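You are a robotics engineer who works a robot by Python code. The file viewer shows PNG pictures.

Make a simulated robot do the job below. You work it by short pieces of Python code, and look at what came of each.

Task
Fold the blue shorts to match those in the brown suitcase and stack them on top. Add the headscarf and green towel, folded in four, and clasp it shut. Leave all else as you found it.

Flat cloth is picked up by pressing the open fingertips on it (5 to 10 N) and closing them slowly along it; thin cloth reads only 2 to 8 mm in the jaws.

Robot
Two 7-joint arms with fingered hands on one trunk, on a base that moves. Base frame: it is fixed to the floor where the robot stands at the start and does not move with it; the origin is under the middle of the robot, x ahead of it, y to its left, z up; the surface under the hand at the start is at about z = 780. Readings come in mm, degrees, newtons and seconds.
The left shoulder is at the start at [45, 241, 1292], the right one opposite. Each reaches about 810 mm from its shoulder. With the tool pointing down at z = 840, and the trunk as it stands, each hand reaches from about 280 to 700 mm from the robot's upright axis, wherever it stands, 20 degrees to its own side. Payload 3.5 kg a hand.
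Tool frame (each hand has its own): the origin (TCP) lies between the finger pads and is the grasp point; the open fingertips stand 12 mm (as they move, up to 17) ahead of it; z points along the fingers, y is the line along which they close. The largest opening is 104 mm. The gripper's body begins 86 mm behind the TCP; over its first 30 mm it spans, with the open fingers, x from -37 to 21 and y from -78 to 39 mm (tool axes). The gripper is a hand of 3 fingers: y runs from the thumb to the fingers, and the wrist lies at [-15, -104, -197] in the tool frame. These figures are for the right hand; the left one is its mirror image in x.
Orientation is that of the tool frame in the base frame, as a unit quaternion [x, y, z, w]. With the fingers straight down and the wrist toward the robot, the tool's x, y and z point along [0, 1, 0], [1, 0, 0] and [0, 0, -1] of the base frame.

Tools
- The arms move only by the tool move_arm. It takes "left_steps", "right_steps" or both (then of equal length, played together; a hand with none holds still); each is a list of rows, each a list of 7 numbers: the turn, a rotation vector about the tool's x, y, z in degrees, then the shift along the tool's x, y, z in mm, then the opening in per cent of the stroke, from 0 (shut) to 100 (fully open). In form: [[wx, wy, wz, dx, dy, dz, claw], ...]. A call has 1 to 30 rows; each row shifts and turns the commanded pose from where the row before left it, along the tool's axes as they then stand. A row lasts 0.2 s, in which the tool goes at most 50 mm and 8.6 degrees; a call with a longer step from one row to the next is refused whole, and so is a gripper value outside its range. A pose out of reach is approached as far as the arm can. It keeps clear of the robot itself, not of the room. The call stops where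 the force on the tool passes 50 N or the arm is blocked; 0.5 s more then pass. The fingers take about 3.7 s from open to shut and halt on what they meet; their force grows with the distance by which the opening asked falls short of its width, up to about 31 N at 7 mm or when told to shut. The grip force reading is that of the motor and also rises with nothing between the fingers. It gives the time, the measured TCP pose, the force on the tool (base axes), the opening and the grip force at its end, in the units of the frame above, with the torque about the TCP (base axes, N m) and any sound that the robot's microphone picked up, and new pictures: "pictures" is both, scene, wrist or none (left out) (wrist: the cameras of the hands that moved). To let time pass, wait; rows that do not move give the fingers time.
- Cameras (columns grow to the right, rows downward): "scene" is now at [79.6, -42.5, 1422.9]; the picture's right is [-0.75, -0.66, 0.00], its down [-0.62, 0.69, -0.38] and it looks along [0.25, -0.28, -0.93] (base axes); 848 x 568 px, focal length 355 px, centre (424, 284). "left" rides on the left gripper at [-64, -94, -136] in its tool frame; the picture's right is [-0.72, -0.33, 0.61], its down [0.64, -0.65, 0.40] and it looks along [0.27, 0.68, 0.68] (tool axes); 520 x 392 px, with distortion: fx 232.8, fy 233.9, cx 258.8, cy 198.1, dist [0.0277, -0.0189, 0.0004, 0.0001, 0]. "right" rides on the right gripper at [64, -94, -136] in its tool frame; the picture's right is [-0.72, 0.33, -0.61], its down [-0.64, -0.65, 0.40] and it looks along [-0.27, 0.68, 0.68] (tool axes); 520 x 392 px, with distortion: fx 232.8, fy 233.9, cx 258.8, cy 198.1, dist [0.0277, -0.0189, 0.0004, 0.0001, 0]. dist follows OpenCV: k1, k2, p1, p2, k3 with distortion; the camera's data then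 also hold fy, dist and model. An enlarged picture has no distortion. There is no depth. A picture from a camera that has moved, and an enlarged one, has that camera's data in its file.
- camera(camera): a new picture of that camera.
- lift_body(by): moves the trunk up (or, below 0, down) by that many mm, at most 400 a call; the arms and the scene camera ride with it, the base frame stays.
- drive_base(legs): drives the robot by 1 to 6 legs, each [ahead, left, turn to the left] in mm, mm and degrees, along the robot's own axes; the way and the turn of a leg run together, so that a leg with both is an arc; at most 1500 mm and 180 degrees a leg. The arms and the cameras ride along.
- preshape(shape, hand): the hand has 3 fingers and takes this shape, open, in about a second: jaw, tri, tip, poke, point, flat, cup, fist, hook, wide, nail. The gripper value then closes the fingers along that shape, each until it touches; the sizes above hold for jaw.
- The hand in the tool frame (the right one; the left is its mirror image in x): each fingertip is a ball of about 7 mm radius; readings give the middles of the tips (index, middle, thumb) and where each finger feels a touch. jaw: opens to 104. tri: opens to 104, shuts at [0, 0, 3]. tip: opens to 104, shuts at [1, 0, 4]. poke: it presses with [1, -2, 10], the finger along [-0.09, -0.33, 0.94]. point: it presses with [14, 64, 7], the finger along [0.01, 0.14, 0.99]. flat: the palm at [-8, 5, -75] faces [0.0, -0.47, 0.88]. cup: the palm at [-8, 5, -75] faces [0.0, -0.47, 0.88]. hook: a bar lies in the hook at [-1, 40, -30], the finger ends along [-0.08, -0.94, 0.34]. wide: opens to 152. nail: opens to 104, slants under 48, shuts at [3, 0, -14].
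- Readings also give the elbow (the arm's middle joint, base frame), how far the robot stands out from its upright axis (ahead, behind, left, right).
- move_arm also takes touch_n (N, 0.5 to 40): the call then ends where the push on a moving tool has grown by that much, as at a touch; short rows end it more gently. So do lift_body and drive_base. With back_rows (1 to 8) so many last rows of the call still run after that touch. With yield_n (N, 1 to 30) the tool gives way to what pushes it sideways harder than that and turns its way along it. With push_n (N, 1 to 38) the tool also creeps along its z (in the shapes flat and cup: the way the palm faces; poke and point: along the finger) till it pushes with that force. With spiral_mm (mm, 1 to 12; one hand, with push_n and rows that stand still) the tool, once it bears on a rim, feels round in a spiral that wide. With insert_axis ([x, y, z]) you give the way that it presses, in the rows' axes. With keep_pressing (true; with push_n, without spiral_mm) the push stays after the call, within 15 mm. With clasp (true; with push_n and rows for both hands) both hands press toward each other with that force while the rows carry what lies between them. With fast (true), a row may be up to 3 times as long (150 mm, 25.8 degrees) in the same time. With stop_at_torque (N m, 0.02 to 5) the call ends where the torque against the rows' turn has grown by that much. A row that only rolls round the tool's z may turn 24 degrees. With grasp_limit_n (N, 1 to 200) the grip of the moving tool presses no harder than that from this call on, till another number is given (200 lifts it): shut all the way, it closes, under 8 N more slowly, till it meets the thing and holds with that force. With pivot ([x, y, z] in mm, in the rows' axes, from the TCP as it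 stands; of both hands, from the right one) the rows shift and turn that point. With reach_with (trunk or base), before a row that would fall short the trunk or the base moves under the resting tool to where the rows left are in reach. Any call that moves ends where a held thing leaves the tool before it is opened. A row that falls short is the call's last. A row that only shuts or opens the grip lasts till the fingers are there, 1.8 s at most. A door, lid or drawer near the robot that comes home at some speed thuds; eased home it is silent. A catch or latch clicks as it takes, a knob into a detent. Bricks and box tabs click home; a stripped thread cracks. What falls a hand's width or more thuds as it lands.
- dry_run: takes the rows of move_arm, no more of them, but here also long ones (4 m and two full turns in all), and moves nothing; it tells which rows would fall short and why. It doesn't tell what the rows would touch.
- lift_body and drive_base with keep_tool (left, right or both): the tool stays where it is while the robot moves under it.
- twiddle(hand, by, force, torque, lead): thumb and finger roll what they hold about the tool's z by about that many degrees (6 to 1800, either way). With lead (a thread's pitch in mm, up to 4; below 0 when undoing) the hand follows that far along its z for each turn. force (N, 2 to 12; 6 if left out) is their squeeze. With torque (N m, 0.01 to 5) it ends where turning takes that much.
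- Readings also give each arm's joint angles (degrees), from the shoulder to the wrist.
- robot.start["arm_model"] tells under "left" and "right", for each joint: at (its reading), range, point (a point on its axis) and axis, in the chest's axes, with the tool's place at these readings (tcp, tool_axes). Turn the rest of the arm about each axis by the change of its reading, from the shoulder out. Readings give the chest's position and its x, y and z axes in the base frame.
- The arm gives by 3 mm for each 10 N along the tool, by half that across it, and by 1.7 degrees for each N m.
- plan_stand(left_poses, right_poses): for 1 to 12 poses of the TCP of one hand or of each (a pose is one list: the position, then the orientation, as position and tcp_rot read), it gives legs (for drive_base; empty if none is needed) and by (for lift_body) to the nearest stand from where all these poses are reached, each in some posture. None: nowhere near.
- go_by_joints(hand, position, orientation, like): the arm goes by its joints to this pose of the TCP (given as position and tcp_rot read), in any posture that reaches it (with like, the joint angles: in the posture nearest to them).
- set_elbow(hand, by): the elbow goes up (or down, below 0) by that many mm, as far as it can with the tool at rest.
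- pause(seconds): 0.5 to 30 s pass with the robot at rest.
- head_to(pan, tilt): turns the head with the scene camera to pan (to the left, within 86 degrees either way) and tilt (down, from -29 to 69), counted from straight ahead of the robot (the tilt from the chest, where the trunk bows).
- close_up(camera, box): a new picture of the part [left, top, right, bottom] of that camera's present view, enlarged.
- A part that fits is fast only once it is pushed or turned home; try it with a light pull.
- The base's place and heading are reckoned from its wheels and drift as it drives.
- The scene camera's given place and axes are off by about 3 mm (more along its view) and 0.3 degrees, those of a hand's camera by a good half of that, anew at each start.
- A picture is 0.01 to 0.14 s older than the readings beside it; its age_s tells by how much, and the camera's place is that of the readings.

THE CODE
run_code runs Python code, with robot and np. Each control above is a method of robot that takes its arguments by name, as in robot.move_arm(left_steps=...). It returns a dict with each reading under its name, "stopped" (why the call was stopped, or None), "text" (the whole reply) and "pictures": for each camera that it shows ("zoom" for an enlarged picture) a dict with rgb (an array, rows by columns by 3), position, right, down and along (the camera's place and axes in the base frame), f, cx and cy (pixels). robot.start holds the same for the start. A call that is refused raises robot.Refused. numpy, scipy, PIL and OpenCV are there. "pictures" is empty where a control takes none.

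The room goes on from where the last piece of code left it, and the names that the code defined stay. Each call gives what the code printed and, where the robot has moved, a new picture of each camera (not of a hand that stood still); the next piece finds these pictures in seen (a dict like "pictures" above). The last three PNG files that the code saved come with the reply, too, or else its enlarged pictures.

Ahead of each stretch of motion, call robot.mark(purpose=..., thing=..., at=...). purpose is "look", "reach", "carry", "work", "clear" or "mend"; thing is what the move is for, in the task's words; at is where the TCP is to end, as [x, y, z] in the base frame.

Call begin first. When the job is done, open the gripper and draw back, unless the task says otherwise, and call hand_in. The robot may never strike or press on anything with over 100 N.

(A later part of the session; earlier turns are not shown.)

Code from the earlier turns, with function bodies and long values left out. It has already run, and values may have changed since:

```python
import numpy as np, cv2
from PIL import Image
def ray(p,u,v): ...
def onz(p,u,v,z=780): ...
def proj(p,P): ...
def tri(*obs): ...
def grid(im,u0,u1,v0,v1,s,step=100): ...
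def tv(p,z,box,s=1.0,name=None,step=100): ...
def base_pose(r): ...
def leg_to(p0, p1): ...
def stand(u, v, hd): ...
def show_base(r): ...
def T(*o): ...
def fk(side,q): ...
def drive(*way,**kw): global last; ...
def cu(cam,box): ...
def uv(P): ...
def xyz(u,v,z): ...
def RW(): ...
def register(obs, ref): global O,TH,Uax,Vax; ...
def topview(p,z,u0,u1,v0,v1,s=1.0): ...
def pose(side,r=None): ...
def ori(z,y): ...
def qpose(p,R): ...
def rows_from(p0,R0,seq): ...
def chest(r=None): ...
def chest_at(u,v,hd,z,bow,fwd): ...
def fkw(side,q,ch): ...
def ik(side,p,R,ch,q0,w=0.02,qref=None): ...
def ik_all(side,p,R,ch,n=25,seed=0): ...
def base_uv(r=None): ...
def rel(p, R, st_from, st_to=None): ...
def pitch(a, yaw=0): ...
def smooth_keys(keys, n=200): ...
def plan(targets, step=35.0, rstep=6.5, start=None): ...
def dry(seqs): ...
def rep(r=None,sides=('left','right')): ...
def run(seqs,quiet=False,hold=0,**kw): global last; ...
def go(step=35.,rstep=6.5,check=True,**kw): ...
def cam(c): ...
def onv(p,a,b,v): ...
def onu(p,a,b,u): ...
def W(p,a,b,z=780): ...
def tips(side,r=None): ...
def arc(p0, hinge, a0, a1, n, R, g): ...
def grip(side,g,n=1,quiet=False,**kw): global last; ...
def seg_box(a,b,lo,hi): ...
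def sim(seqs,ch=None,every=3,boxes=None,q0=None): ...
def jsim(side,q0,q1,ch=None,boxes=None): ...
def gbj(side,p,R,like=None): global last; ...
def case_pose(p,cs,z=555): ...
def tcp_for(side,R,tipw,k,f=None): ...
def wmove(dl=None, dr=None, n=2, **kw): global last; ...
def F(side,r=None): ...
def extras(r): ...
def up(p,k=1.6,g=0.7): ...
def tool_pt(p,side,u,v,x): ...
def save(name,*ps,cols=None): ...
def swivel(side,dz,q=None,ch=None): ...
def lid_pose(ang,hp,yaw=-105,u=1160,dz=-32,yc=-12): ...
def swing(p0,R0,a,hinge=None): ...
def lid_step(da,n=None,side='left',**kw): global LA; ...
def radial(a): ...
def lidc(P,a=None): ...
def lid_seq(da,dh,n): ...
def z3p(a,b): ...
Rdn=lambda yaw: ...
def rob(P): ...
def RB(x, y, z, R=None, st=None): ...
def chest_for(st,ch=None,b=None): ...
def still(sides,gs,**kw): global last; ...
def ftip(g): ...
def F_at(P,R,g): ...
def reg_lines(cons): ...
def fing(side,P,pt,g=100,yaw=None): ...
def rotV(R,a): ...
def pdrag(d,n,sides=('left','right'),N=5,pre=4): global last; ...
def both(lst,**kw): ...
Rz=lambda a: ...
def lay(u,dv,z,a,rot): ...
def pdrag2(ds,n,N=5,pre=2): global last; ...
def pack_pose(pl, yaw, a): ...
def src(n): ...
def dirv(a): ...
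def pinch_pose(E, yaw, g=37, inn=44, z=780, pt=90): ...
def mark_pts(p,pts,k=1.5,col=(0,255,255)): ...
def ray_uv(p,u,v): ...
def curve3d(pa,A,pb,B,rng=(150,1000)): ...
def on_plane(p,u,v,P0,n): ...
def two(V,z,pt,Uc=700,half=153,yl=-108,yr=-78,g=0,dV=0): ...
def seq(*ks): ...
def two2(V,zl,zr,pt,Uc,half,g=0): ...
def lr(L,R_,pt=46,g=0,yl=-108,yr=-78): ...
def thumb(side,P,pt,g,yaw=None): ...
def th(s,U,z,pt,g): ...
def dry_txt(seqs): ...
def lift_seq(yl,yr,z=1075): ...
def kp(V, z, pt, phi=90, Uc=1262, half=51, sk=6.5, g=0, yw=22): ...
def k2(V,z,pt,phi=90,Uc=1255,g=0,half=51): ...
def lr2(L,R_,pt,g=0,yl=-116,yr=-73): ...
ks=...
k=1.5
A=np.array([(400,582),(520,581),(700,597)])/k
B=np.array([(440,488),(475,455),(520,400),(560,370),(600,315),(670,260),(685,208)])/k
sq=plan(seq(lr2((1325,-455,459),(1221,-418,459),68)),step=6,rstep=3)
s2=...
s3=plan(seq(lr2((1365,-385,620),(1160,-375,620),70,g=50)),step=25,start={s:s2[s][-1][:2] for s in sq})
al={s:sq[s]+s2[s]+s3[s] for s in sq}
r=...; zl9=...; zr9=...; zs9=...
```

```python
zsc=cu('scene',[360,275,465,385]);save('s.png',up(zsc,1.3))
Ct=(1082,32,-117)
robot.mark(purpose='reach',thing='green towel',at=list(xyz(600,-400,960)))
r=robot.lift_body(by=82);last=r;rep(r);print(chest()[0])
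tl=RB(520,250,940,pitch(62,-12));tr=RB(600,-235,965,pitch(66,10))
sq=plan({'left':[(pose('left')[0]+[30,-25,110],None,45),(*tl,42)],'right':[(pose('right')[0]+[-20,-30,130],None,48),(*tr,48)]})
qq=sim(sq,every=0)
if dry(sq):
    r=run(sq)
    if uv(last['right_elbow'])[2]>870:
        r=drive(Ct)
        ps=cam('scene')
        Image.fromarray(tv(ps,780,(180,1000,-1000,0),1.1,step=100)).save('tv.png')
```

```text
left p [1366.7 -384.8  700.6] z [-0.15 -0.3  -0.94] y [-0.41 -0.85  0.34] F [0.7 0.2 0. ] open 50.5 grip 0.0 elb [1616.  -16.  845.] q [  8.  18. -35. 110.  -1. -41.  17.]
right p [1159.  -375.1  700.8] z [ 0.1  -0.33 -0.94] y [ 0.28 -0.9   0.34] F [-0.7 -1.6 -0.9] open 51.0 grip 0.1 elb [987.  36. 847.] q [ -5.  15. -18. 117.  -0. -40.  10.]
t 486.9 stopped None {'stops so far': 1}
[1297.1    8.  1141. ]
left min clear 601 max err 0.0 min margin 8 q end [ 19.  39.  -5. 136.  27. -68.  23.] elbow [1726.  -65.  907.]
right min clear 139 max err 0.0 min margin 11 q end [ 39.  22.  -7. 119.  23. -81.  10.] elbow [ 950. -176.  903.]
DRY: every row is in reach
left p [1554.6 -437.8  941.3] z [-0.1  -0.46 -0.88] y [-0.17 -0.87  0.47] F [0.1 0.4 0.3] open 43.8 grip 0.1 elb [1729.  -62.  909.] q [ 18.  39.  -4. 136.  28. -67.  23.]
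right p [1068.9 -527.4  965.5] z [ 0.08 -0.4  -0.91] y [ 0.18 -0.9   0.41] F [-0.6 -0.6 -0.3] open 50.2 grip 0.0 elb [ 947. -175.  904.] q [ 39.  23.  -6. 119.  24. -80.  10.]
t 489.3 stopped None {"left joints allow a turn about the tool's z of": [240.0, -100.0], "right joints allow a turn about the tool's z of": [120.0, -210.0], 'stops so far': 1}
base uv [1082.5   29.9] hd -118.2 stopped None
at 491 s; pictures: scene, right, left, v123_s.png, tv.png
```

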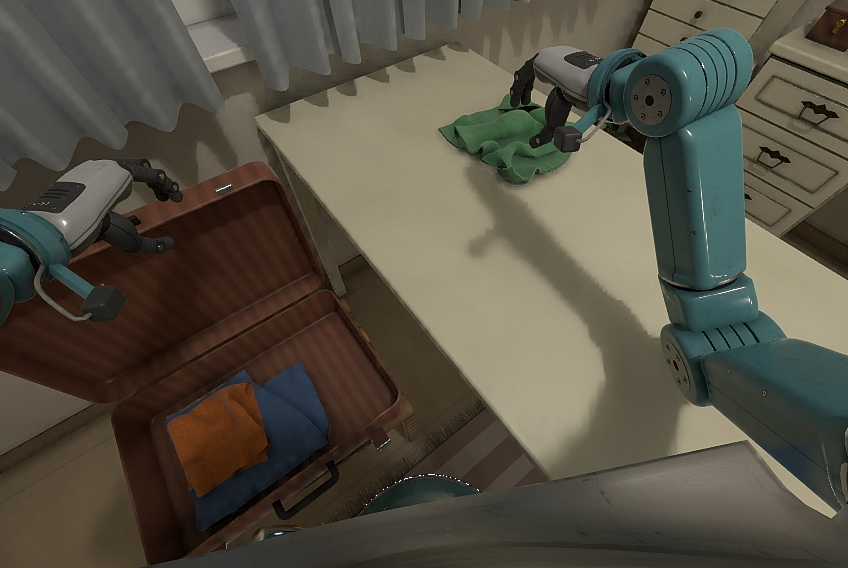

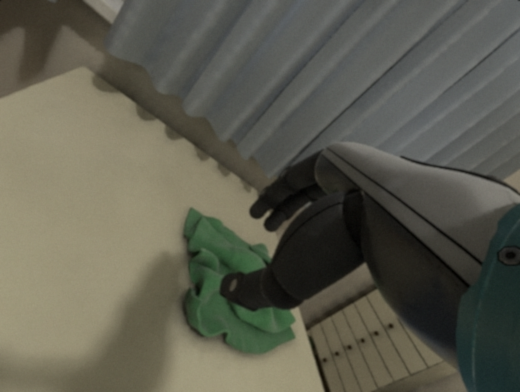

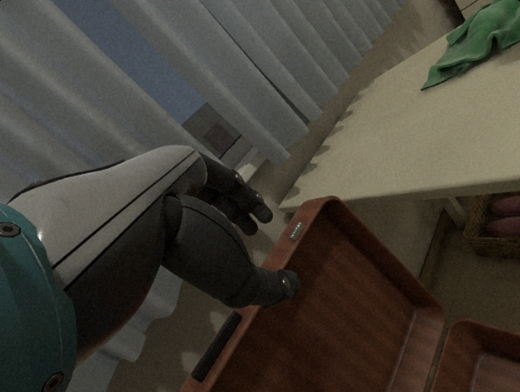

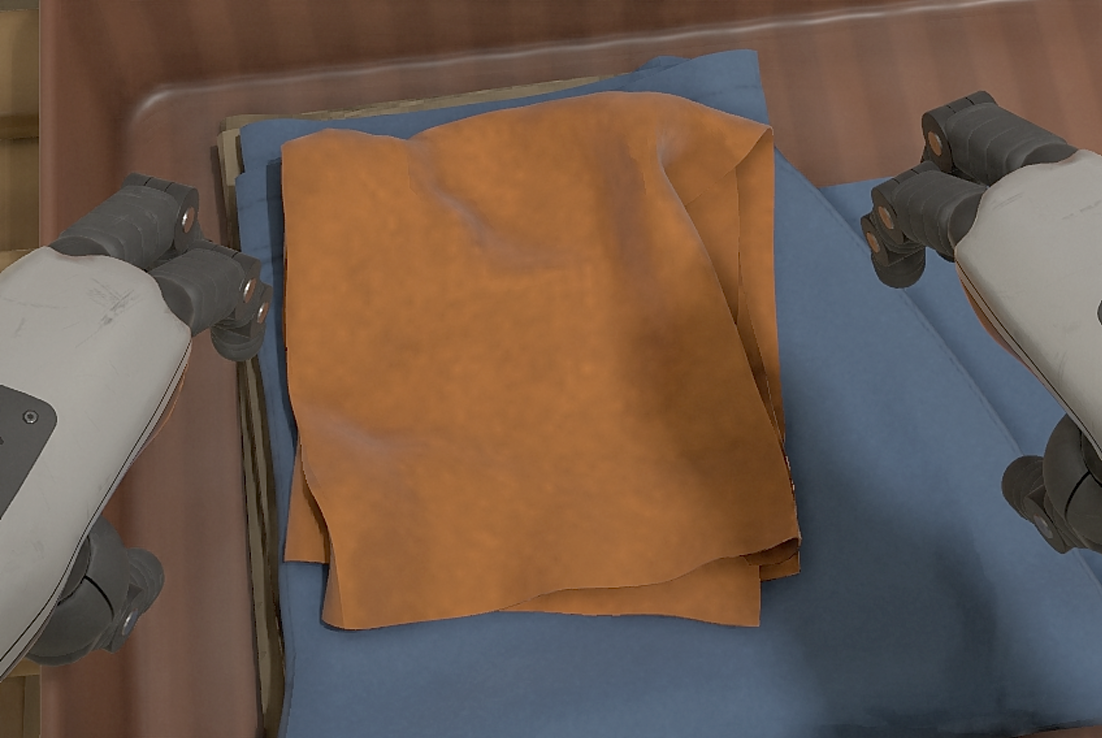

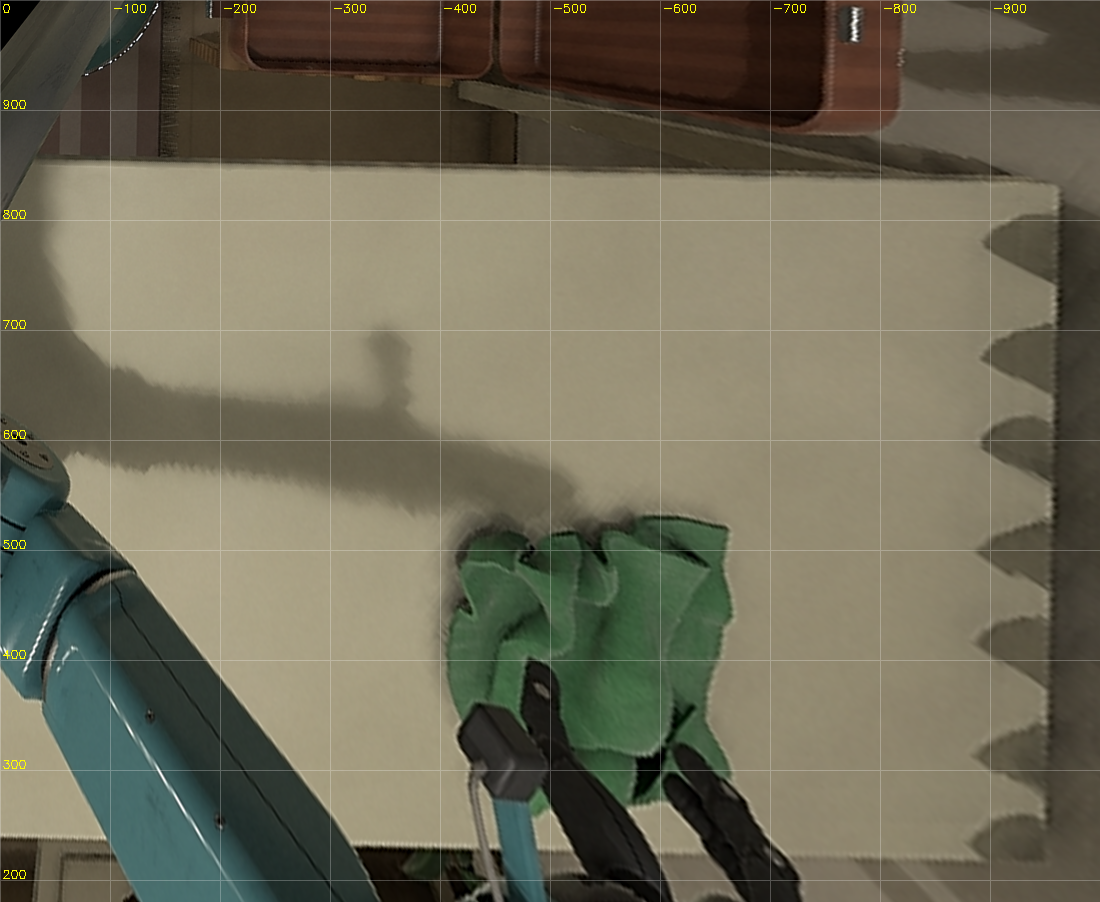

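```python
reg_lines([(np.array([856,-50,780]),0,843),(np.array([835,-950,780]),0,843),(np.array([239,-20,780]),0,228),(np.array([219,-880,780]),0,228),(np.array([830,-962,780]),1,-955),(np.array([230,-950,780]),1,-953)])
print(base_uv())
zs=cu('scene',[430,90,590,200]);zr=cu('right',[160,195,310,365]);zl=cu('left',[410,0,520,100])
save('zs.png',up(zs,1.6));save('zr.png',up(zr,2.4));save('zl.png',up(zl,2.0))
```

```text
rot 1.26 shift [-12.2   7.7] res [ 1.8  0.6 -0.7 -1.8  1.6 -1.6]
TH -25.55 O [-29.4  25.9   0. ] res [array([-0., -0.]), array([0., 0.])]
[1069.6   43.8 -117. ]
at 491 s; pictures: v124_zs.png, v125_zr.png, v126_zl.png
```

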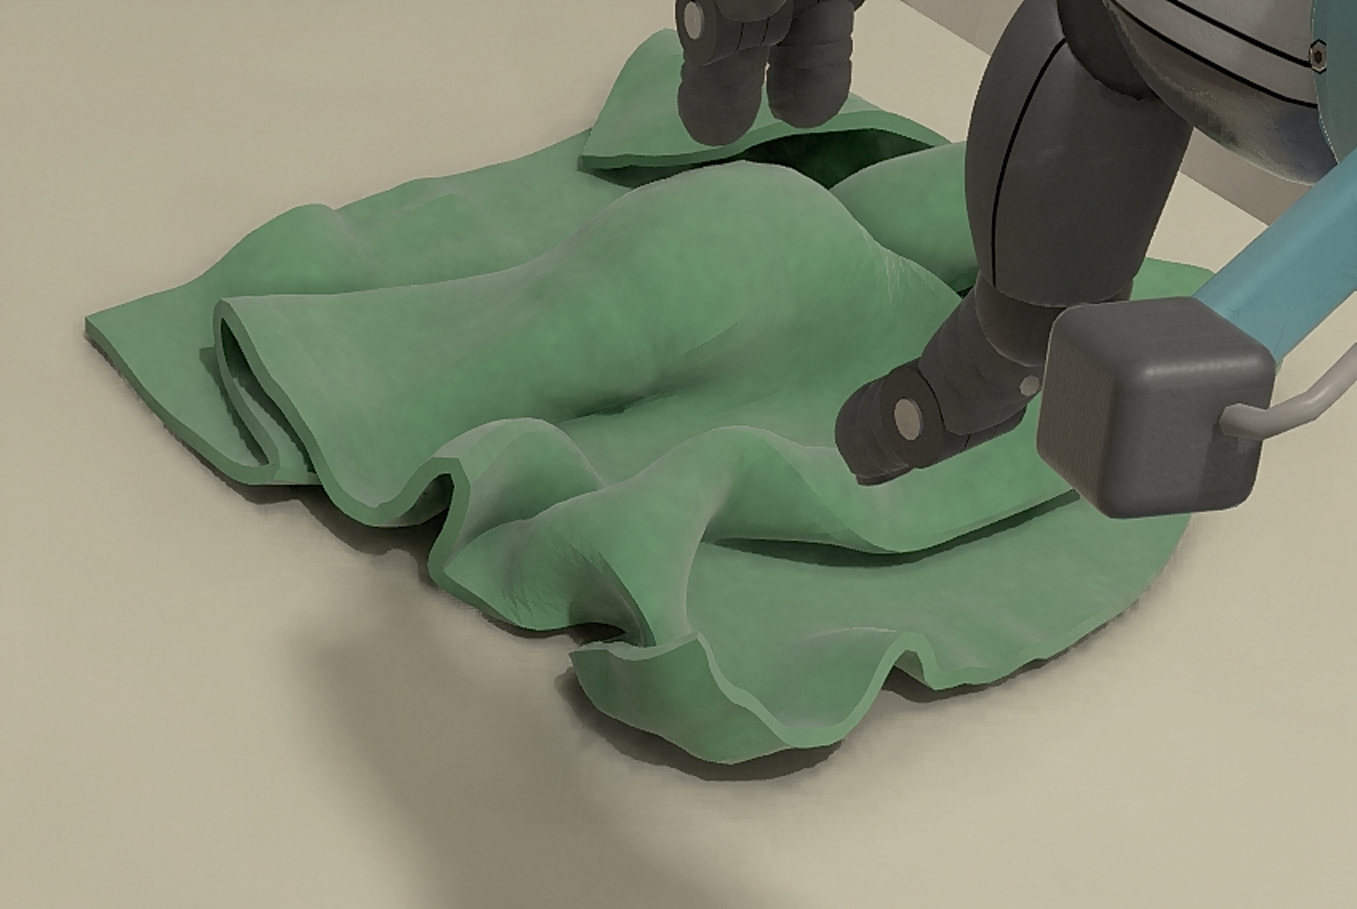

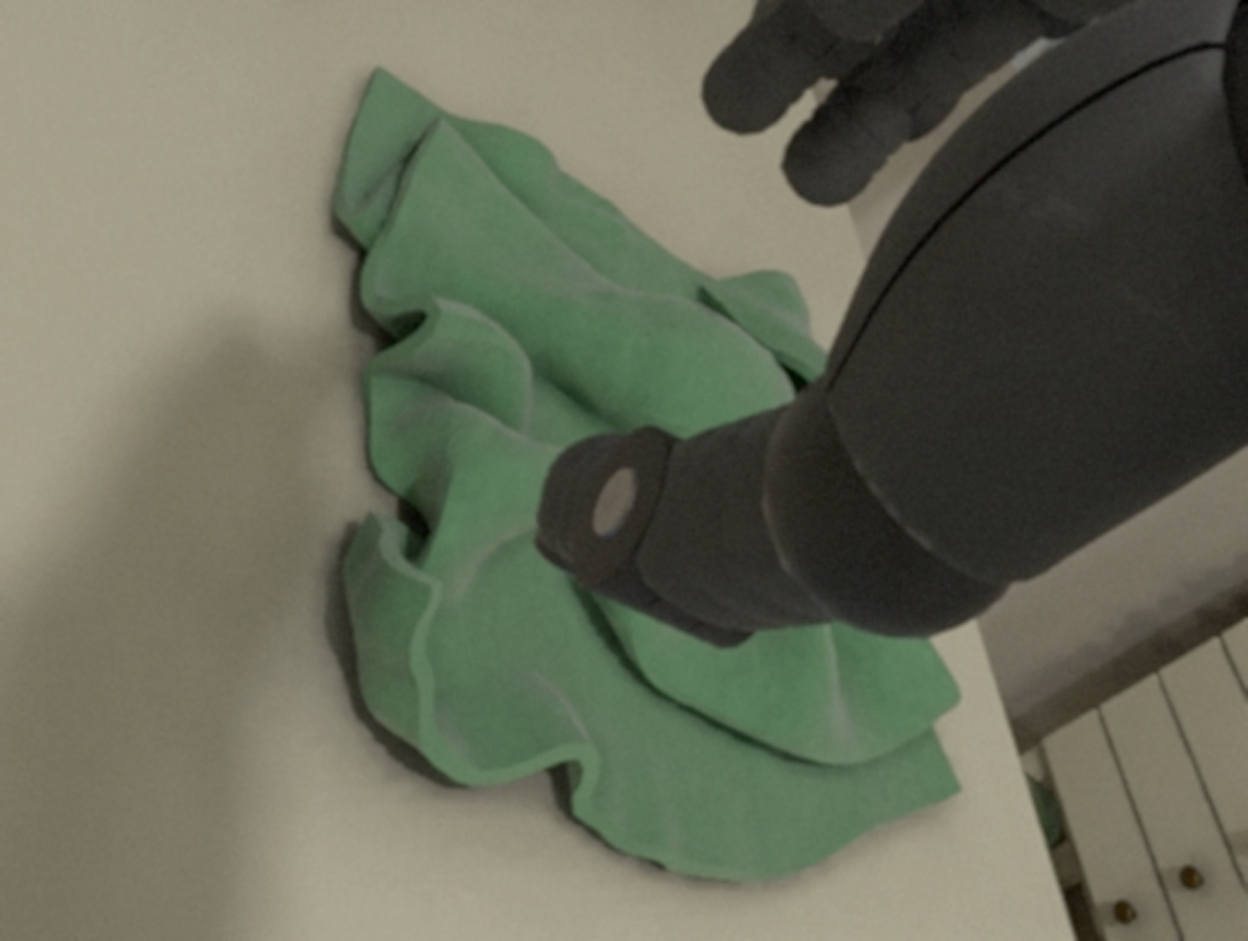

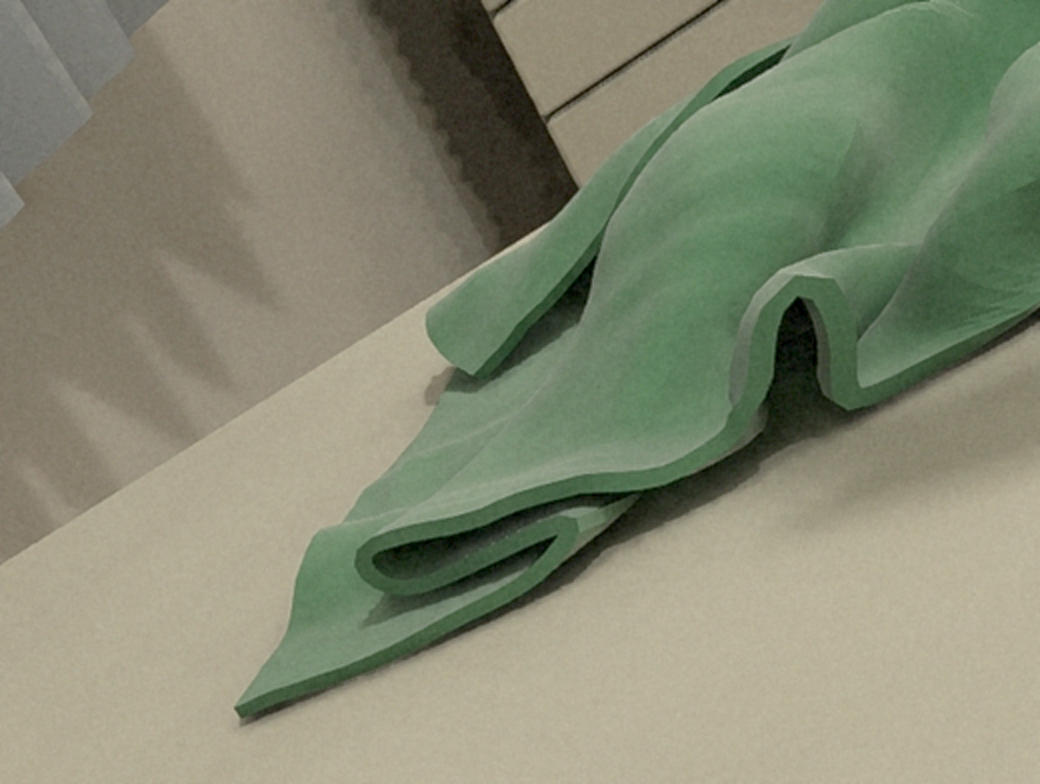

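```python
k=1.6;h=2.4
for n_,a,b in [('tip',(698,637),(438,585)),('bend',(572,653),(372,515)),('mid edge',(625,655),(385,555)),('near edge',(735,690),(420,660)),('near low',(795,746),(465,778)),('bump',(905,633),(575,748)),('arch',(445,460),(435,300)),('T1',(85,318),(379,68))]:
    print(n_,T((zs,a[0]/k,a[1]/k),(zr,b[0]/h,b[1]/h)))
print(W(zs,725/k,762/k,788),W(zs,600/k,712/k,795),W(zr,960/h,790/h,784))
Image.fromarray(tv(zs,810,(400,600,-560,-360),4,step=20)).save('tv.png')
```

```text
tip (array([ 529. , -423.5,  828.8]), [2.7, 2.7])
bend (array([ 526.4, -459.8,  797.5]), [3.4, 3.4])
mid edge (array([ 533.1, -438.3,  814.6]), [3.8, 3.8])
near edge (array([ 531.8, -407.4,  826.5]), [2.7, 2.7])
near low (array([ 491.7, -410.7,  785.7]), [5.4, 5.4])
bump (array([ 513.7, -381.7,  851.5]), [2.2, 2.2])
arch (array([ 522. , -516.6,  816.1]), [2.8, 2.8])
T1 (array([ 523.1, -657. ,  777.8]), [3.0, 3.0])
[ 512.5 -420.9  788. ] [ 531.  -446.6  795. ] [ 287.4 -436.9  784. ]
at 491 s; pictures: tv.png
```

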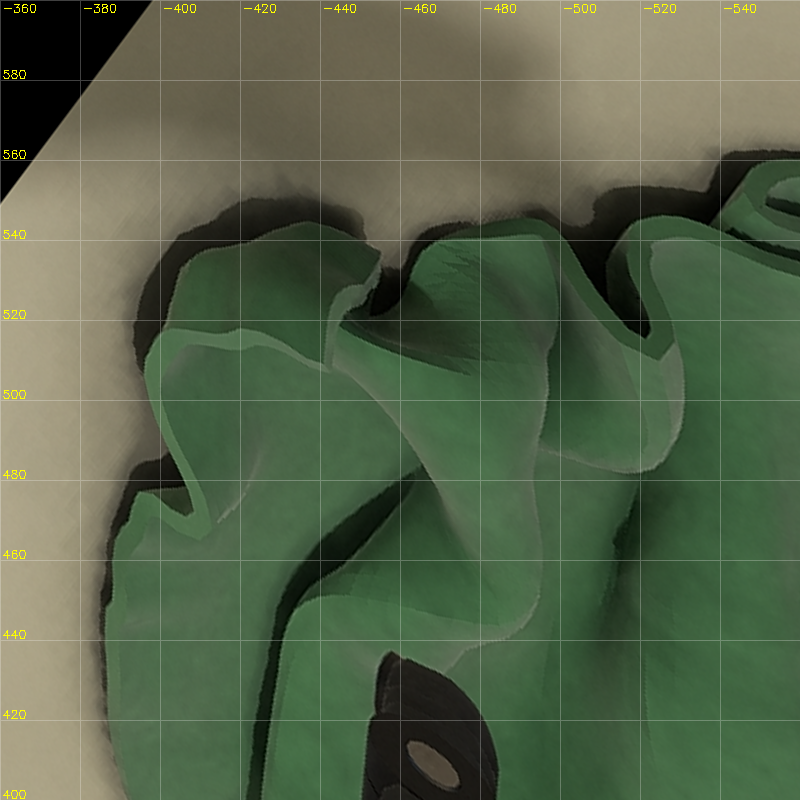

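```python
Rt=pitch(86,-160)
sq=plan({'right':[(np.array([535,-425,885.]),Rt,44)]},step=20,rstep=6)
sim(sq,every=0)
if dry(sq):
    robot.mark(purpose='reach',thing='green towel corner',at=list(xyz(520,-430,806)))
    r=run(sq)
    zr2=cu('right',[120,190,300,340]);zs2=cu('scene',[470,130,570,205])
    save('zr.png',up(zr2,2.4));save('zs.png',up(zs2,1.4))
```

```text
right min clear 123 max err 0.0 min margin 18 q end [ 57.   4. -15.  78. -19. -97.  47.] elbow [ 695. -126.  950.]
DRY: every row is in reach
right p [ 534.6 -425.4  885. ] z [-0.07 -0.03 -1.  ] y [-0.94 -0.34  0.07] F [-0.  -0.4 -0.1] open 46.1 grip 0.2 elb [ 668. -117.  959.] q [ 59.  10. -24.  78. -10. -98.  54.]
t 494.4 stopped None {"right joints allow a turn about the tool's z of": [50.0, -120.0], 'stops so far': 1}
at 494 s; pictures: scene, right, v127_zr.png, v128_zs.png
```

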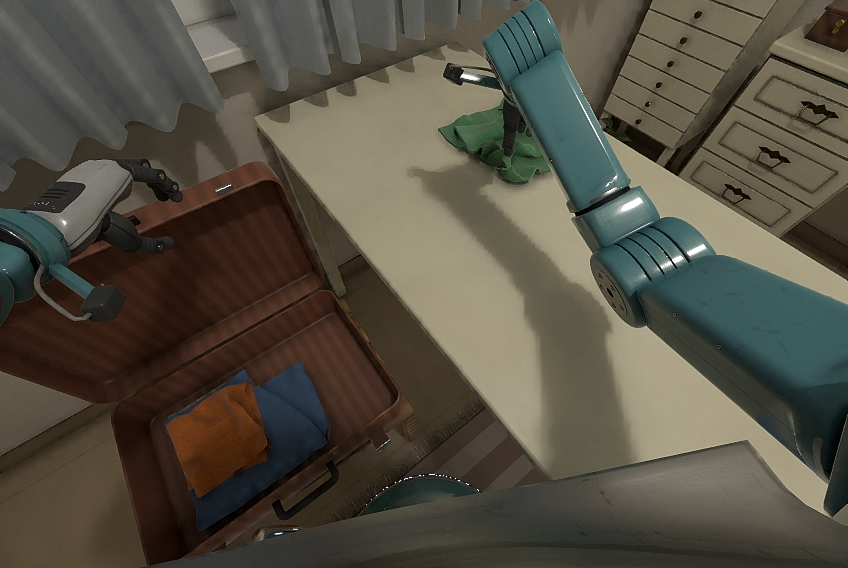

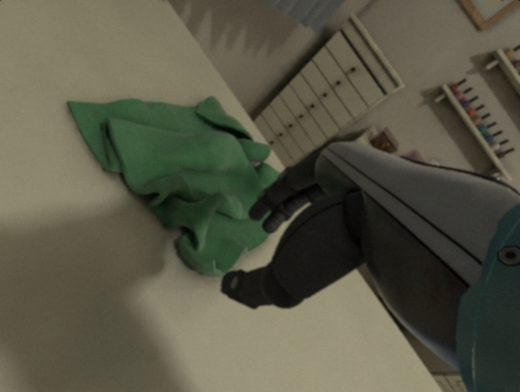

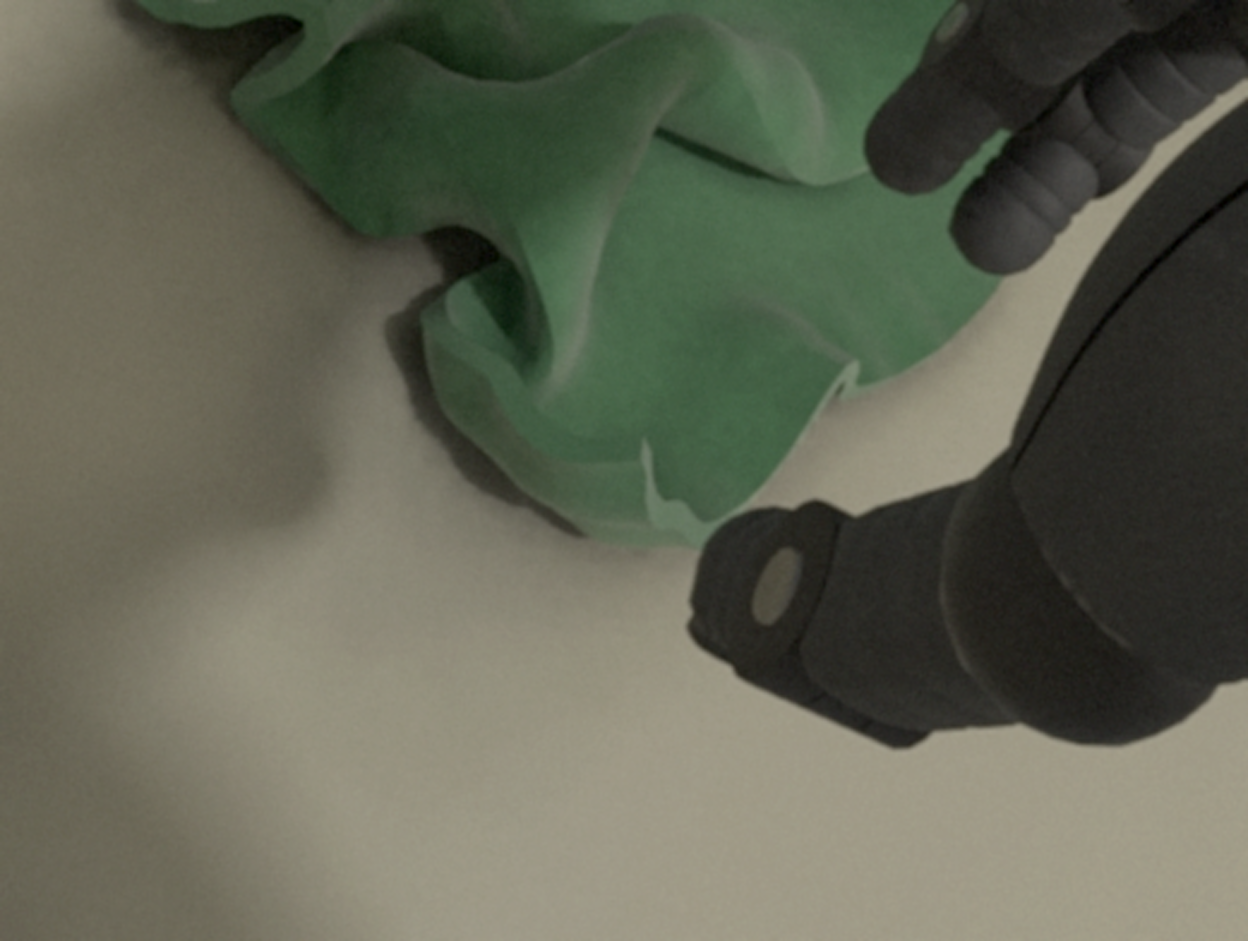

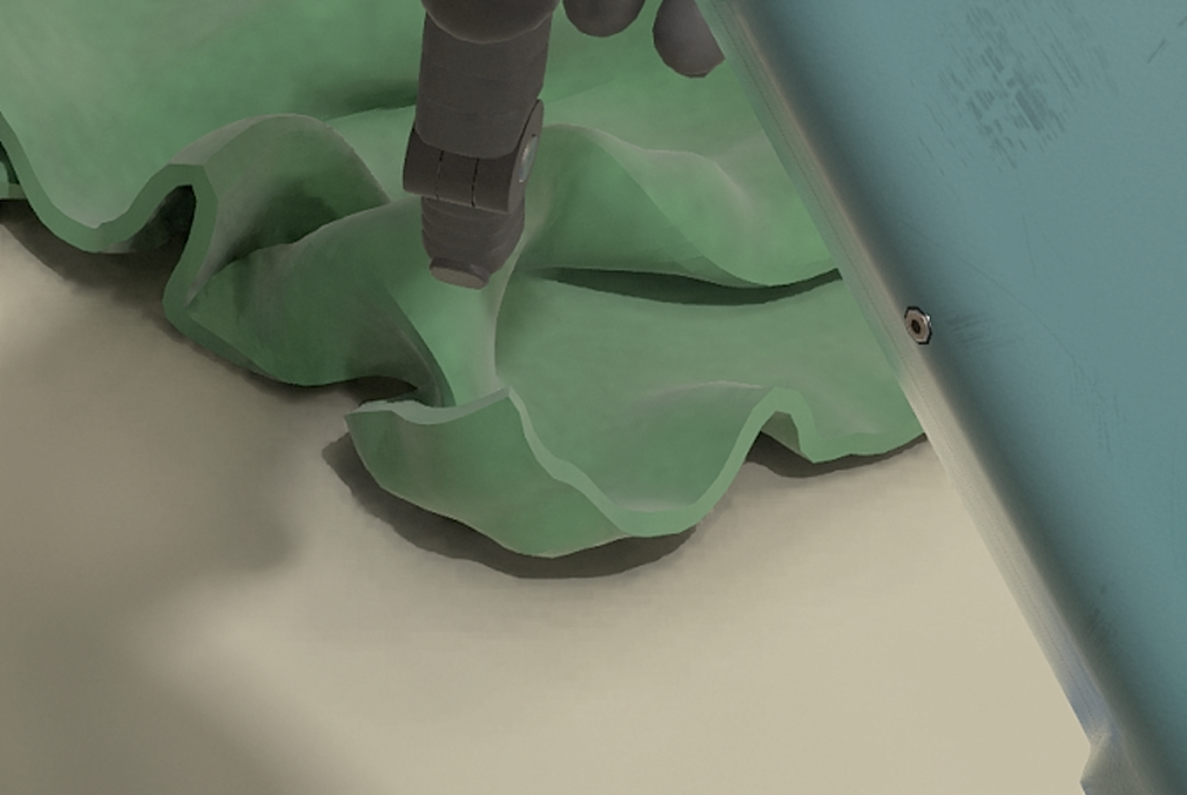

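```python
k=1.4;h=2.4
for n_,a,b in [('tip',(508,388),(645,438)),('bend',(345,415),(422,316)),('mid edge',(440,418),(548,455)),('near edge',(562,468),(668,510)),('near low',(630,528),(705,540)),('bump',(780,388),(855,362)),('edge low',(168,305),(232,97))]:
    print(n_,T((zs2,a[0]/k,a[1]/k),(zr2,b[0]/h,b[1]/h)))
A=np.array([(385,485),(460,520),(550,555)])/k;B=np.array([(425,330),(440,400),(490,465),(540,505),(590,537),(690,547)])/h
print(curve3d(zs2,A,zr2,B,(500,900)))
```

```text
tip (array([ 528.2, -427.6,  829.6]), [0.3, 0.3])
bend (array([ 529.2, -461.4,  801.5]), [0.2, 0.2])
mid edge (array([ 537.8, -433.8,  823.4]), [0.9, 0.9])
near edge (array([ 523.6, -415.4,  817.5]), [0.7, 0.7])
near low (array([ 512.7, -405.4,  804.9]), [1.0, 1.0])
bump (array([ 470.4, -410.8,  811.6]), [0.8, 0.8])
edge low (array([ 533.2, -505.9,  800.1]), [0.2, 0.2])
[[ 532.7 -445.6  797.9    0.3]
 [ 532.3 -427.3  802.3    0.4]
 [ 521.8 -413.5  798.3    0.6]]
at 494 s; pictures: none, as the robot has not moved
```

```python
Rt=pitch(86,-161)
sq=plan({'right':[(np.array([533,-430,845.]),Rt,34),(np.array([531,-431,812.]),Rt,34)]},step=10,rstep=6)
if dry(sq):
    r=run(sq,hold=1)
    a=up(cu('right',[160,190,320,330]),1.5)
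    if not r['stopped']:
        robot.mark(purpose='work',thing='pinch the towel corner',at=list(xyz(531,-431,812)))
        r=still(('right',),[0,0]);rep(r,('right',));print(r['right_fingertips'])
    save('h.png',a,up(cu('right',[160,190,320,330]),1.5));save('zs.png',up(cu('scene',[470,130,570,205]),1.2))
```

```text
DRY: every row is in reach
right p [ 532.  -431.2  812.1] z [-0.07 -0.02 -1.  ] y [-0.94 -0.32  0.07] F [-0.9 -0.2 -0.1] open 36.0 grip 0.1 elb [ 682. -108.  941.] q [ 55.   9. -24.  70. -12. -88.  59.]
t 496.4 stopped None {"right joints allow a turn about the tool's z of": [40.0, -110.0], 'stops so far': 1}
right p [ 532.  -431.2  812.3] z [-0.07 -0.02 -1.  ] y [-0.94 -0.32  0.07] F [-1.1 -0.1  0.2] open 0.0 grip 30.6 elb [ 682. -108.  941.] q [ 55.   9. -24.  70. -12. -88.  59.]
t 498.8 stopped None {'left_mean force': [1.0, -0.27, 0.38], 'right_mean force': [-0.96, 0.31, -0.11], "right joints allow a turn about the tool's z of": [40.0, -110.0], 'stops so far': 1}
[[5.9, 3.1, 4.3], [-11.7, -0.6, 3.2], [0.1, -10.0, 3.3]]
at 499 s; pictures: scene, right, v129_h.png, v130_zs.png
```

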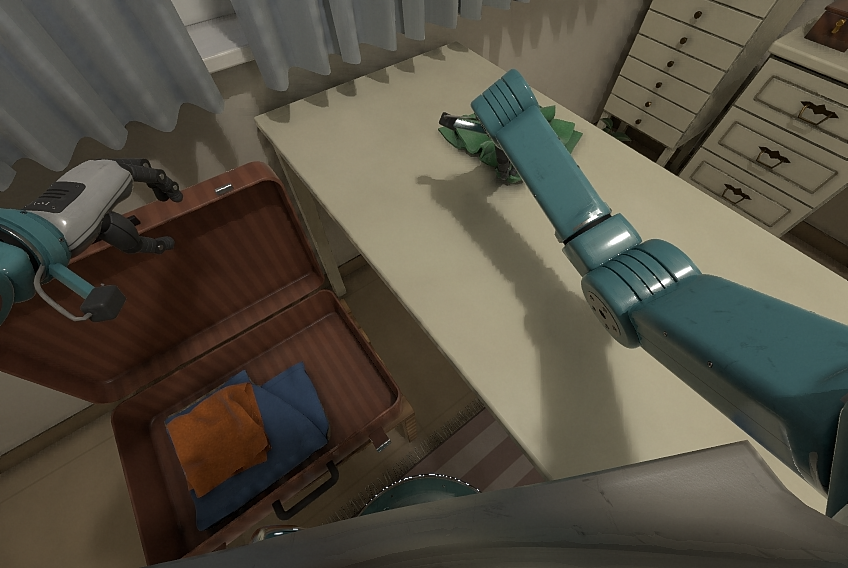

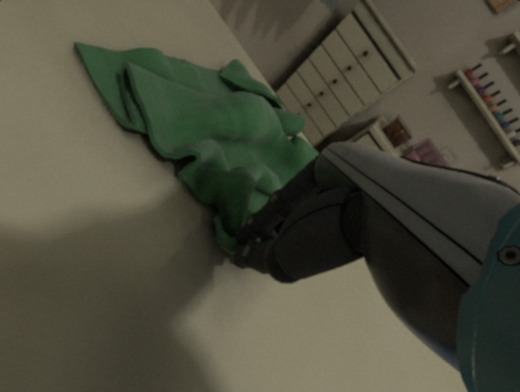

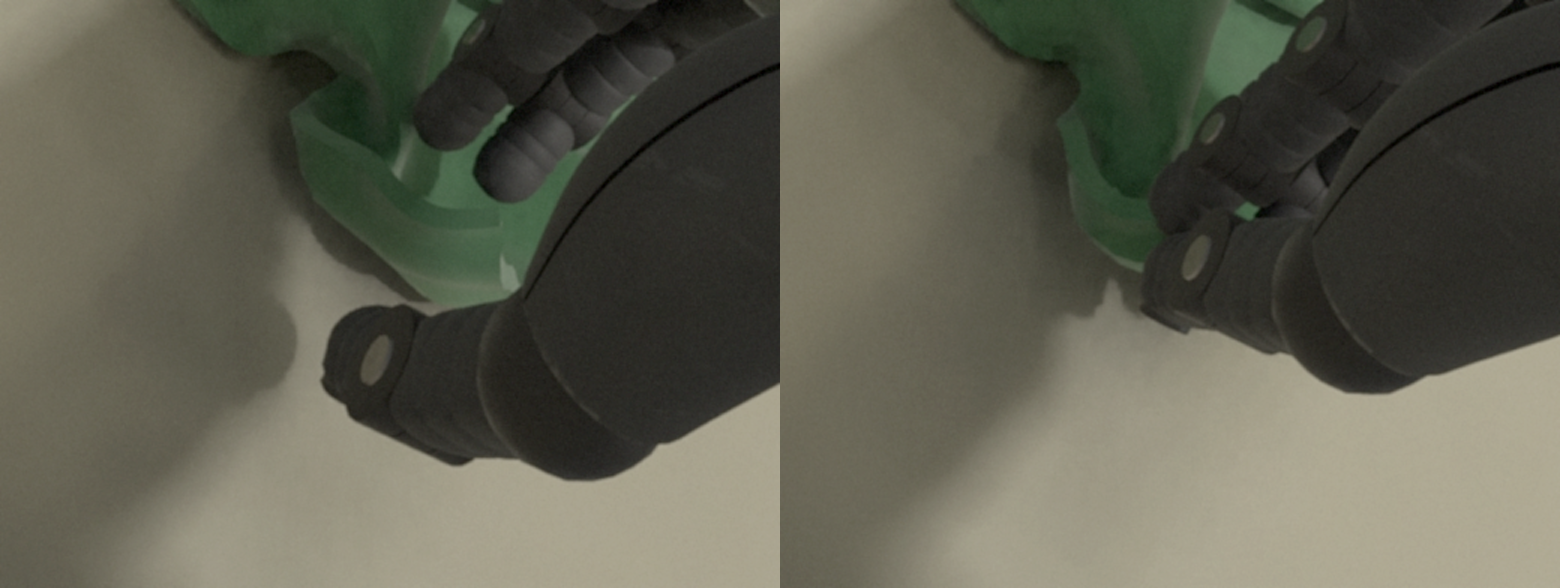

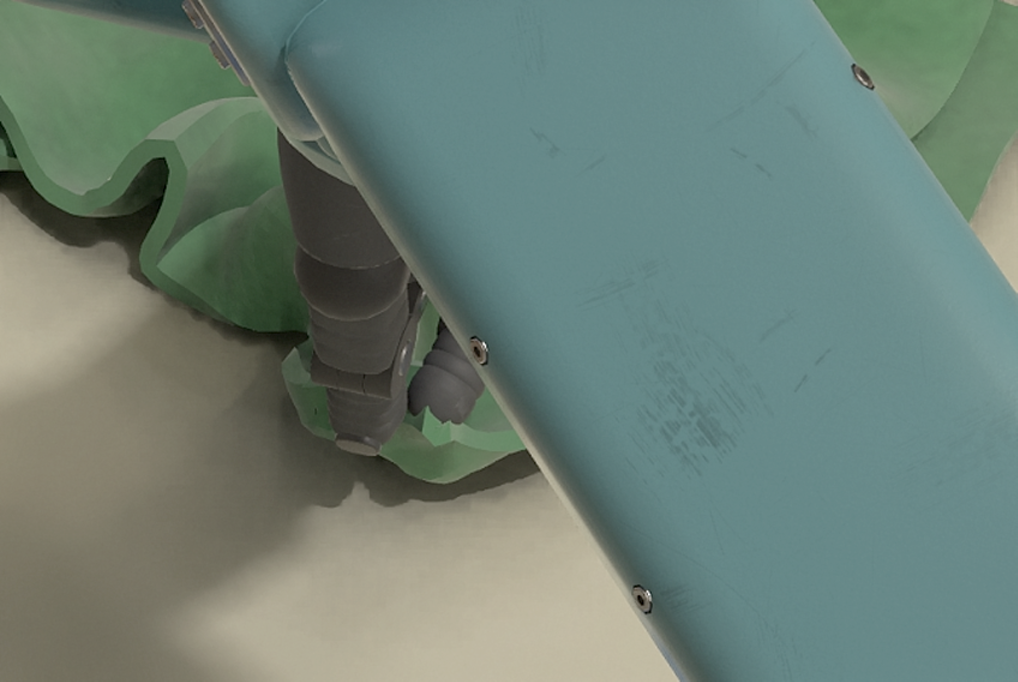

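```python
a=cu('right',[190,200,300,300])
r=wmove(dr=(4,6,20),n=2);rep(r,('right',));print(r['right_fingertips'])
b=cu('right',[190,200,300,300])
save('h.png',up(a,1.5,0.5),up(b,1.5,0.5));save('zs.png',up(cu('scene',[480,140,550,200]),1.2))
```

```text
right p [ 535.8 -424.4  831.9] z [-0.06 -0.02 -1.  ] y [-0.94 -0.32  0.07] F [-0.5 -0.4 -0.5] open 0.0 grip 31.2 elb [ 679. -108.  941.] q [ 55.   9. -24.  74. -12. -92.  58.]
t 499.7 stopped None {"right joints allow a turn about the tool's z of": [50.0, -120.0], 'stops so far': 1}
[[5.9, 3.1, 4.3], [-11.7, -0.6, 3.2], [0.1, -10.0, 3.3]]
at 500 s; pictures: scene, right, v131_h.png, v132_zs.png
```

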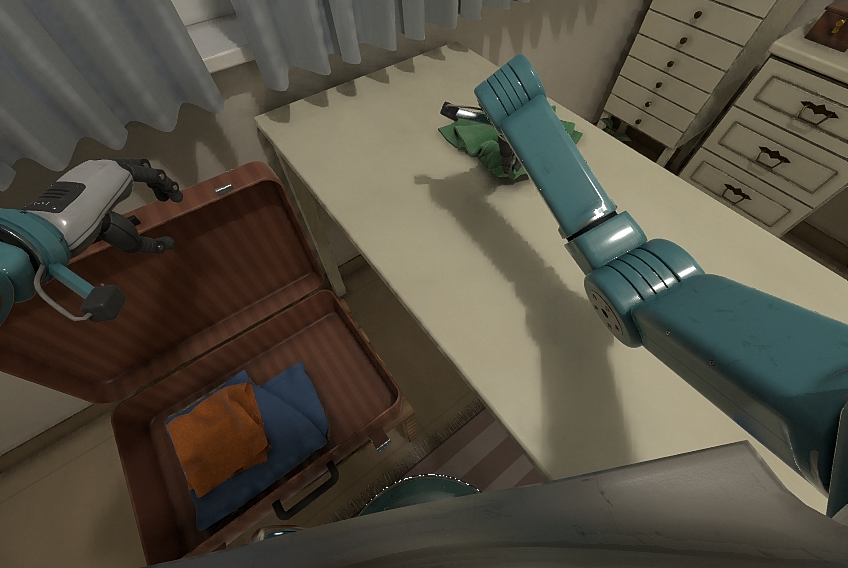

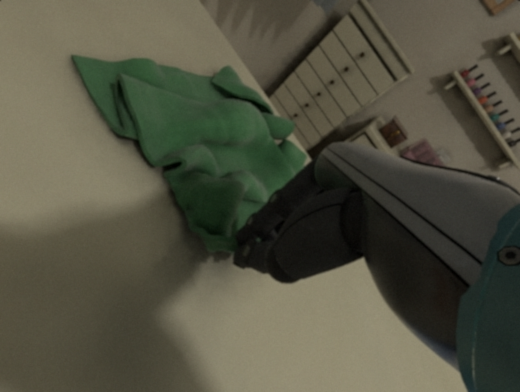

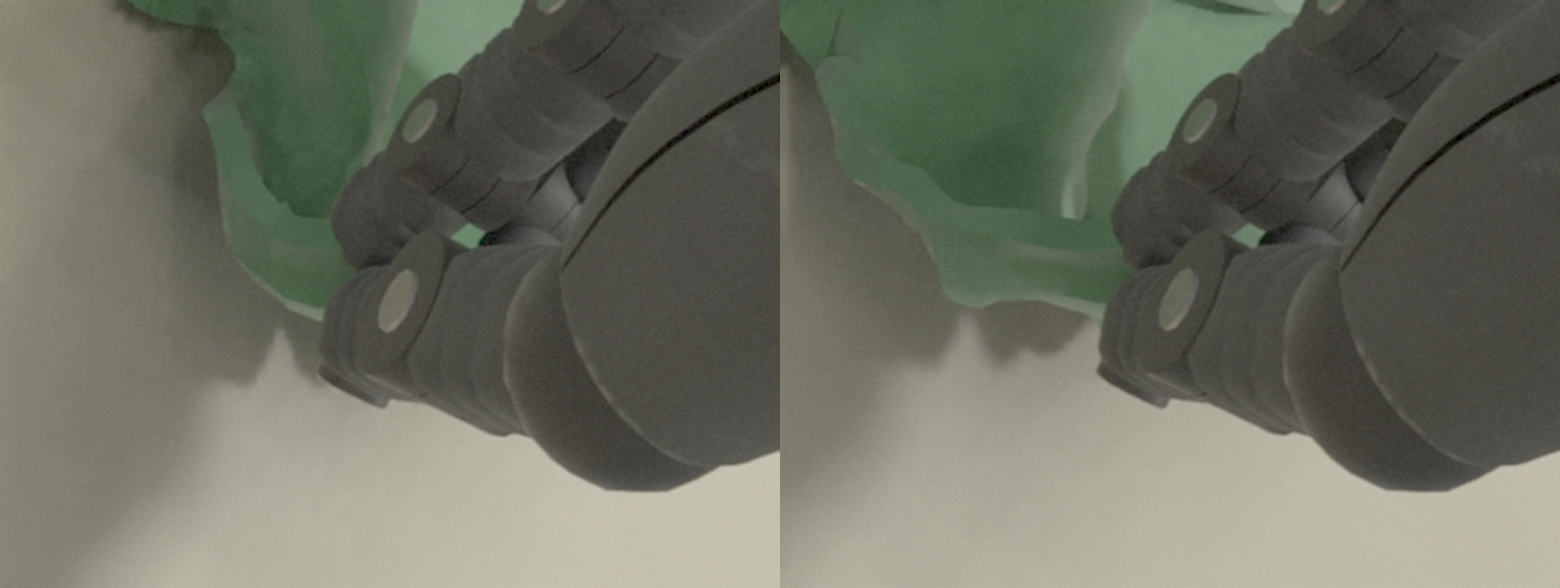

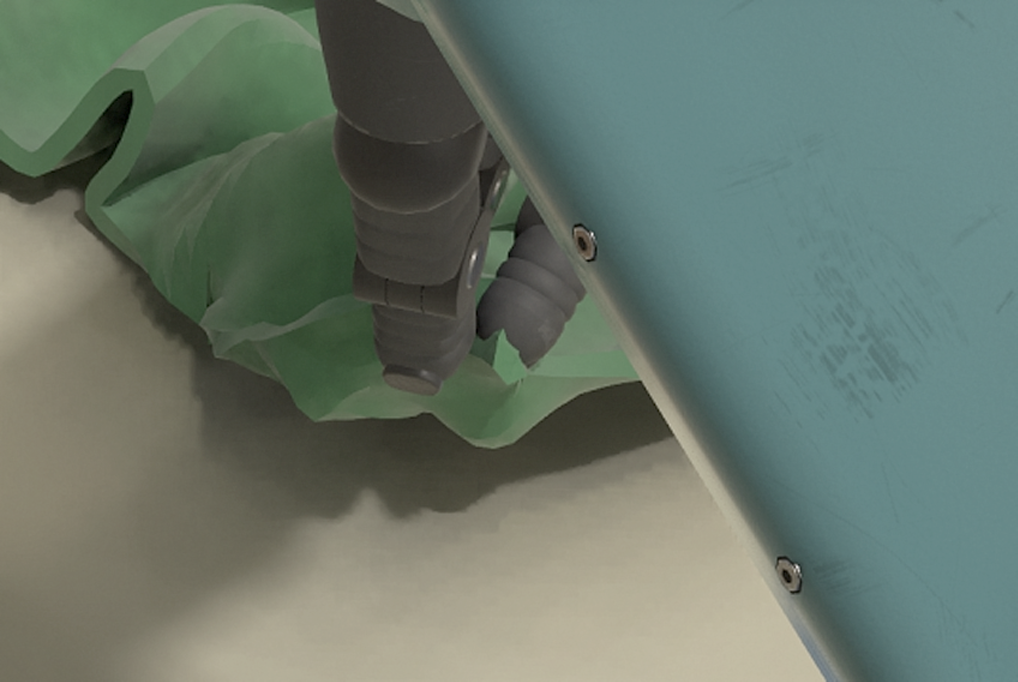

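```python
tr=RB(555,-215,872,pitch(68,20))
sq=plan({'right':[(*tr,0)]},step=14,rstep=6.5)
qq=sim(sq,every=0)
Cd=(1165,55,-168)
if dry(sq):
    robot.mark(purpose='work',thing='spread the green towel',at=list(xyz(*rel(*tr,base_uv(),Cd)[0])))
    r=run(sq)
    print(uv(last['right_elbow']))
    if not r['stopped'] and uv(last['right_elbow'])[2]>862:
        r=drive(Cd);rep(r)
        ps=cam('scene')
        Image.fromarray(tv(ps,780,(180,1000,-700,300),1.1,step=100)).save('tv.png')
```

```text
right min clear 120 max err 0.0 min margin 24 q end [ 28.  41. -21. 120.  31. -57.  20.] elbow [602.  80. 922.]
DRY: every row is in reach
right p [ 626.3 -353.4  872.9] z [-0.04 -0.37 -0.93] y [-0.11 -0.92  0.37] F [-0.5 -0.  -1. ] open 0.0 grip 30.9 elb [597.  81. 928.] q [ 29.  42. -23. 120.  31. -56.  21.]
t 502.3 stopped None {"right joints allow a turn about the tool's z of": [120.0, -210.0], 'stops so far': 1}
[596.6  81.4 928. ]
base uv [1168.2   57.2] hd 190.8 stopped None
left p [ 706.1 -283.9  940.7] z [-0.47  0.01 -0.88] y [-0.88  0.02  0.47] F [ 0.7 -0.9  0.2] open 43.8 grip 0.0 elb [1106. -391.  909.] q [ 18.  39.  -4. 136.  28. -67.  23.]
right p [578.4 161.8 872.4] z [-0.32 -0.2  -0.93] y [-0.8  -0.48  0.37] F [-0.4  0.4 -1. ] open 0.0 grip 31.0 elb [903. 452. 928.] q [ 29.  42. -23. 119.  31. -56.  21.]
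t 505.3 stopped None {'stops so far': 1}
at 505 s; pictures: scene, right, left, tv.png
```

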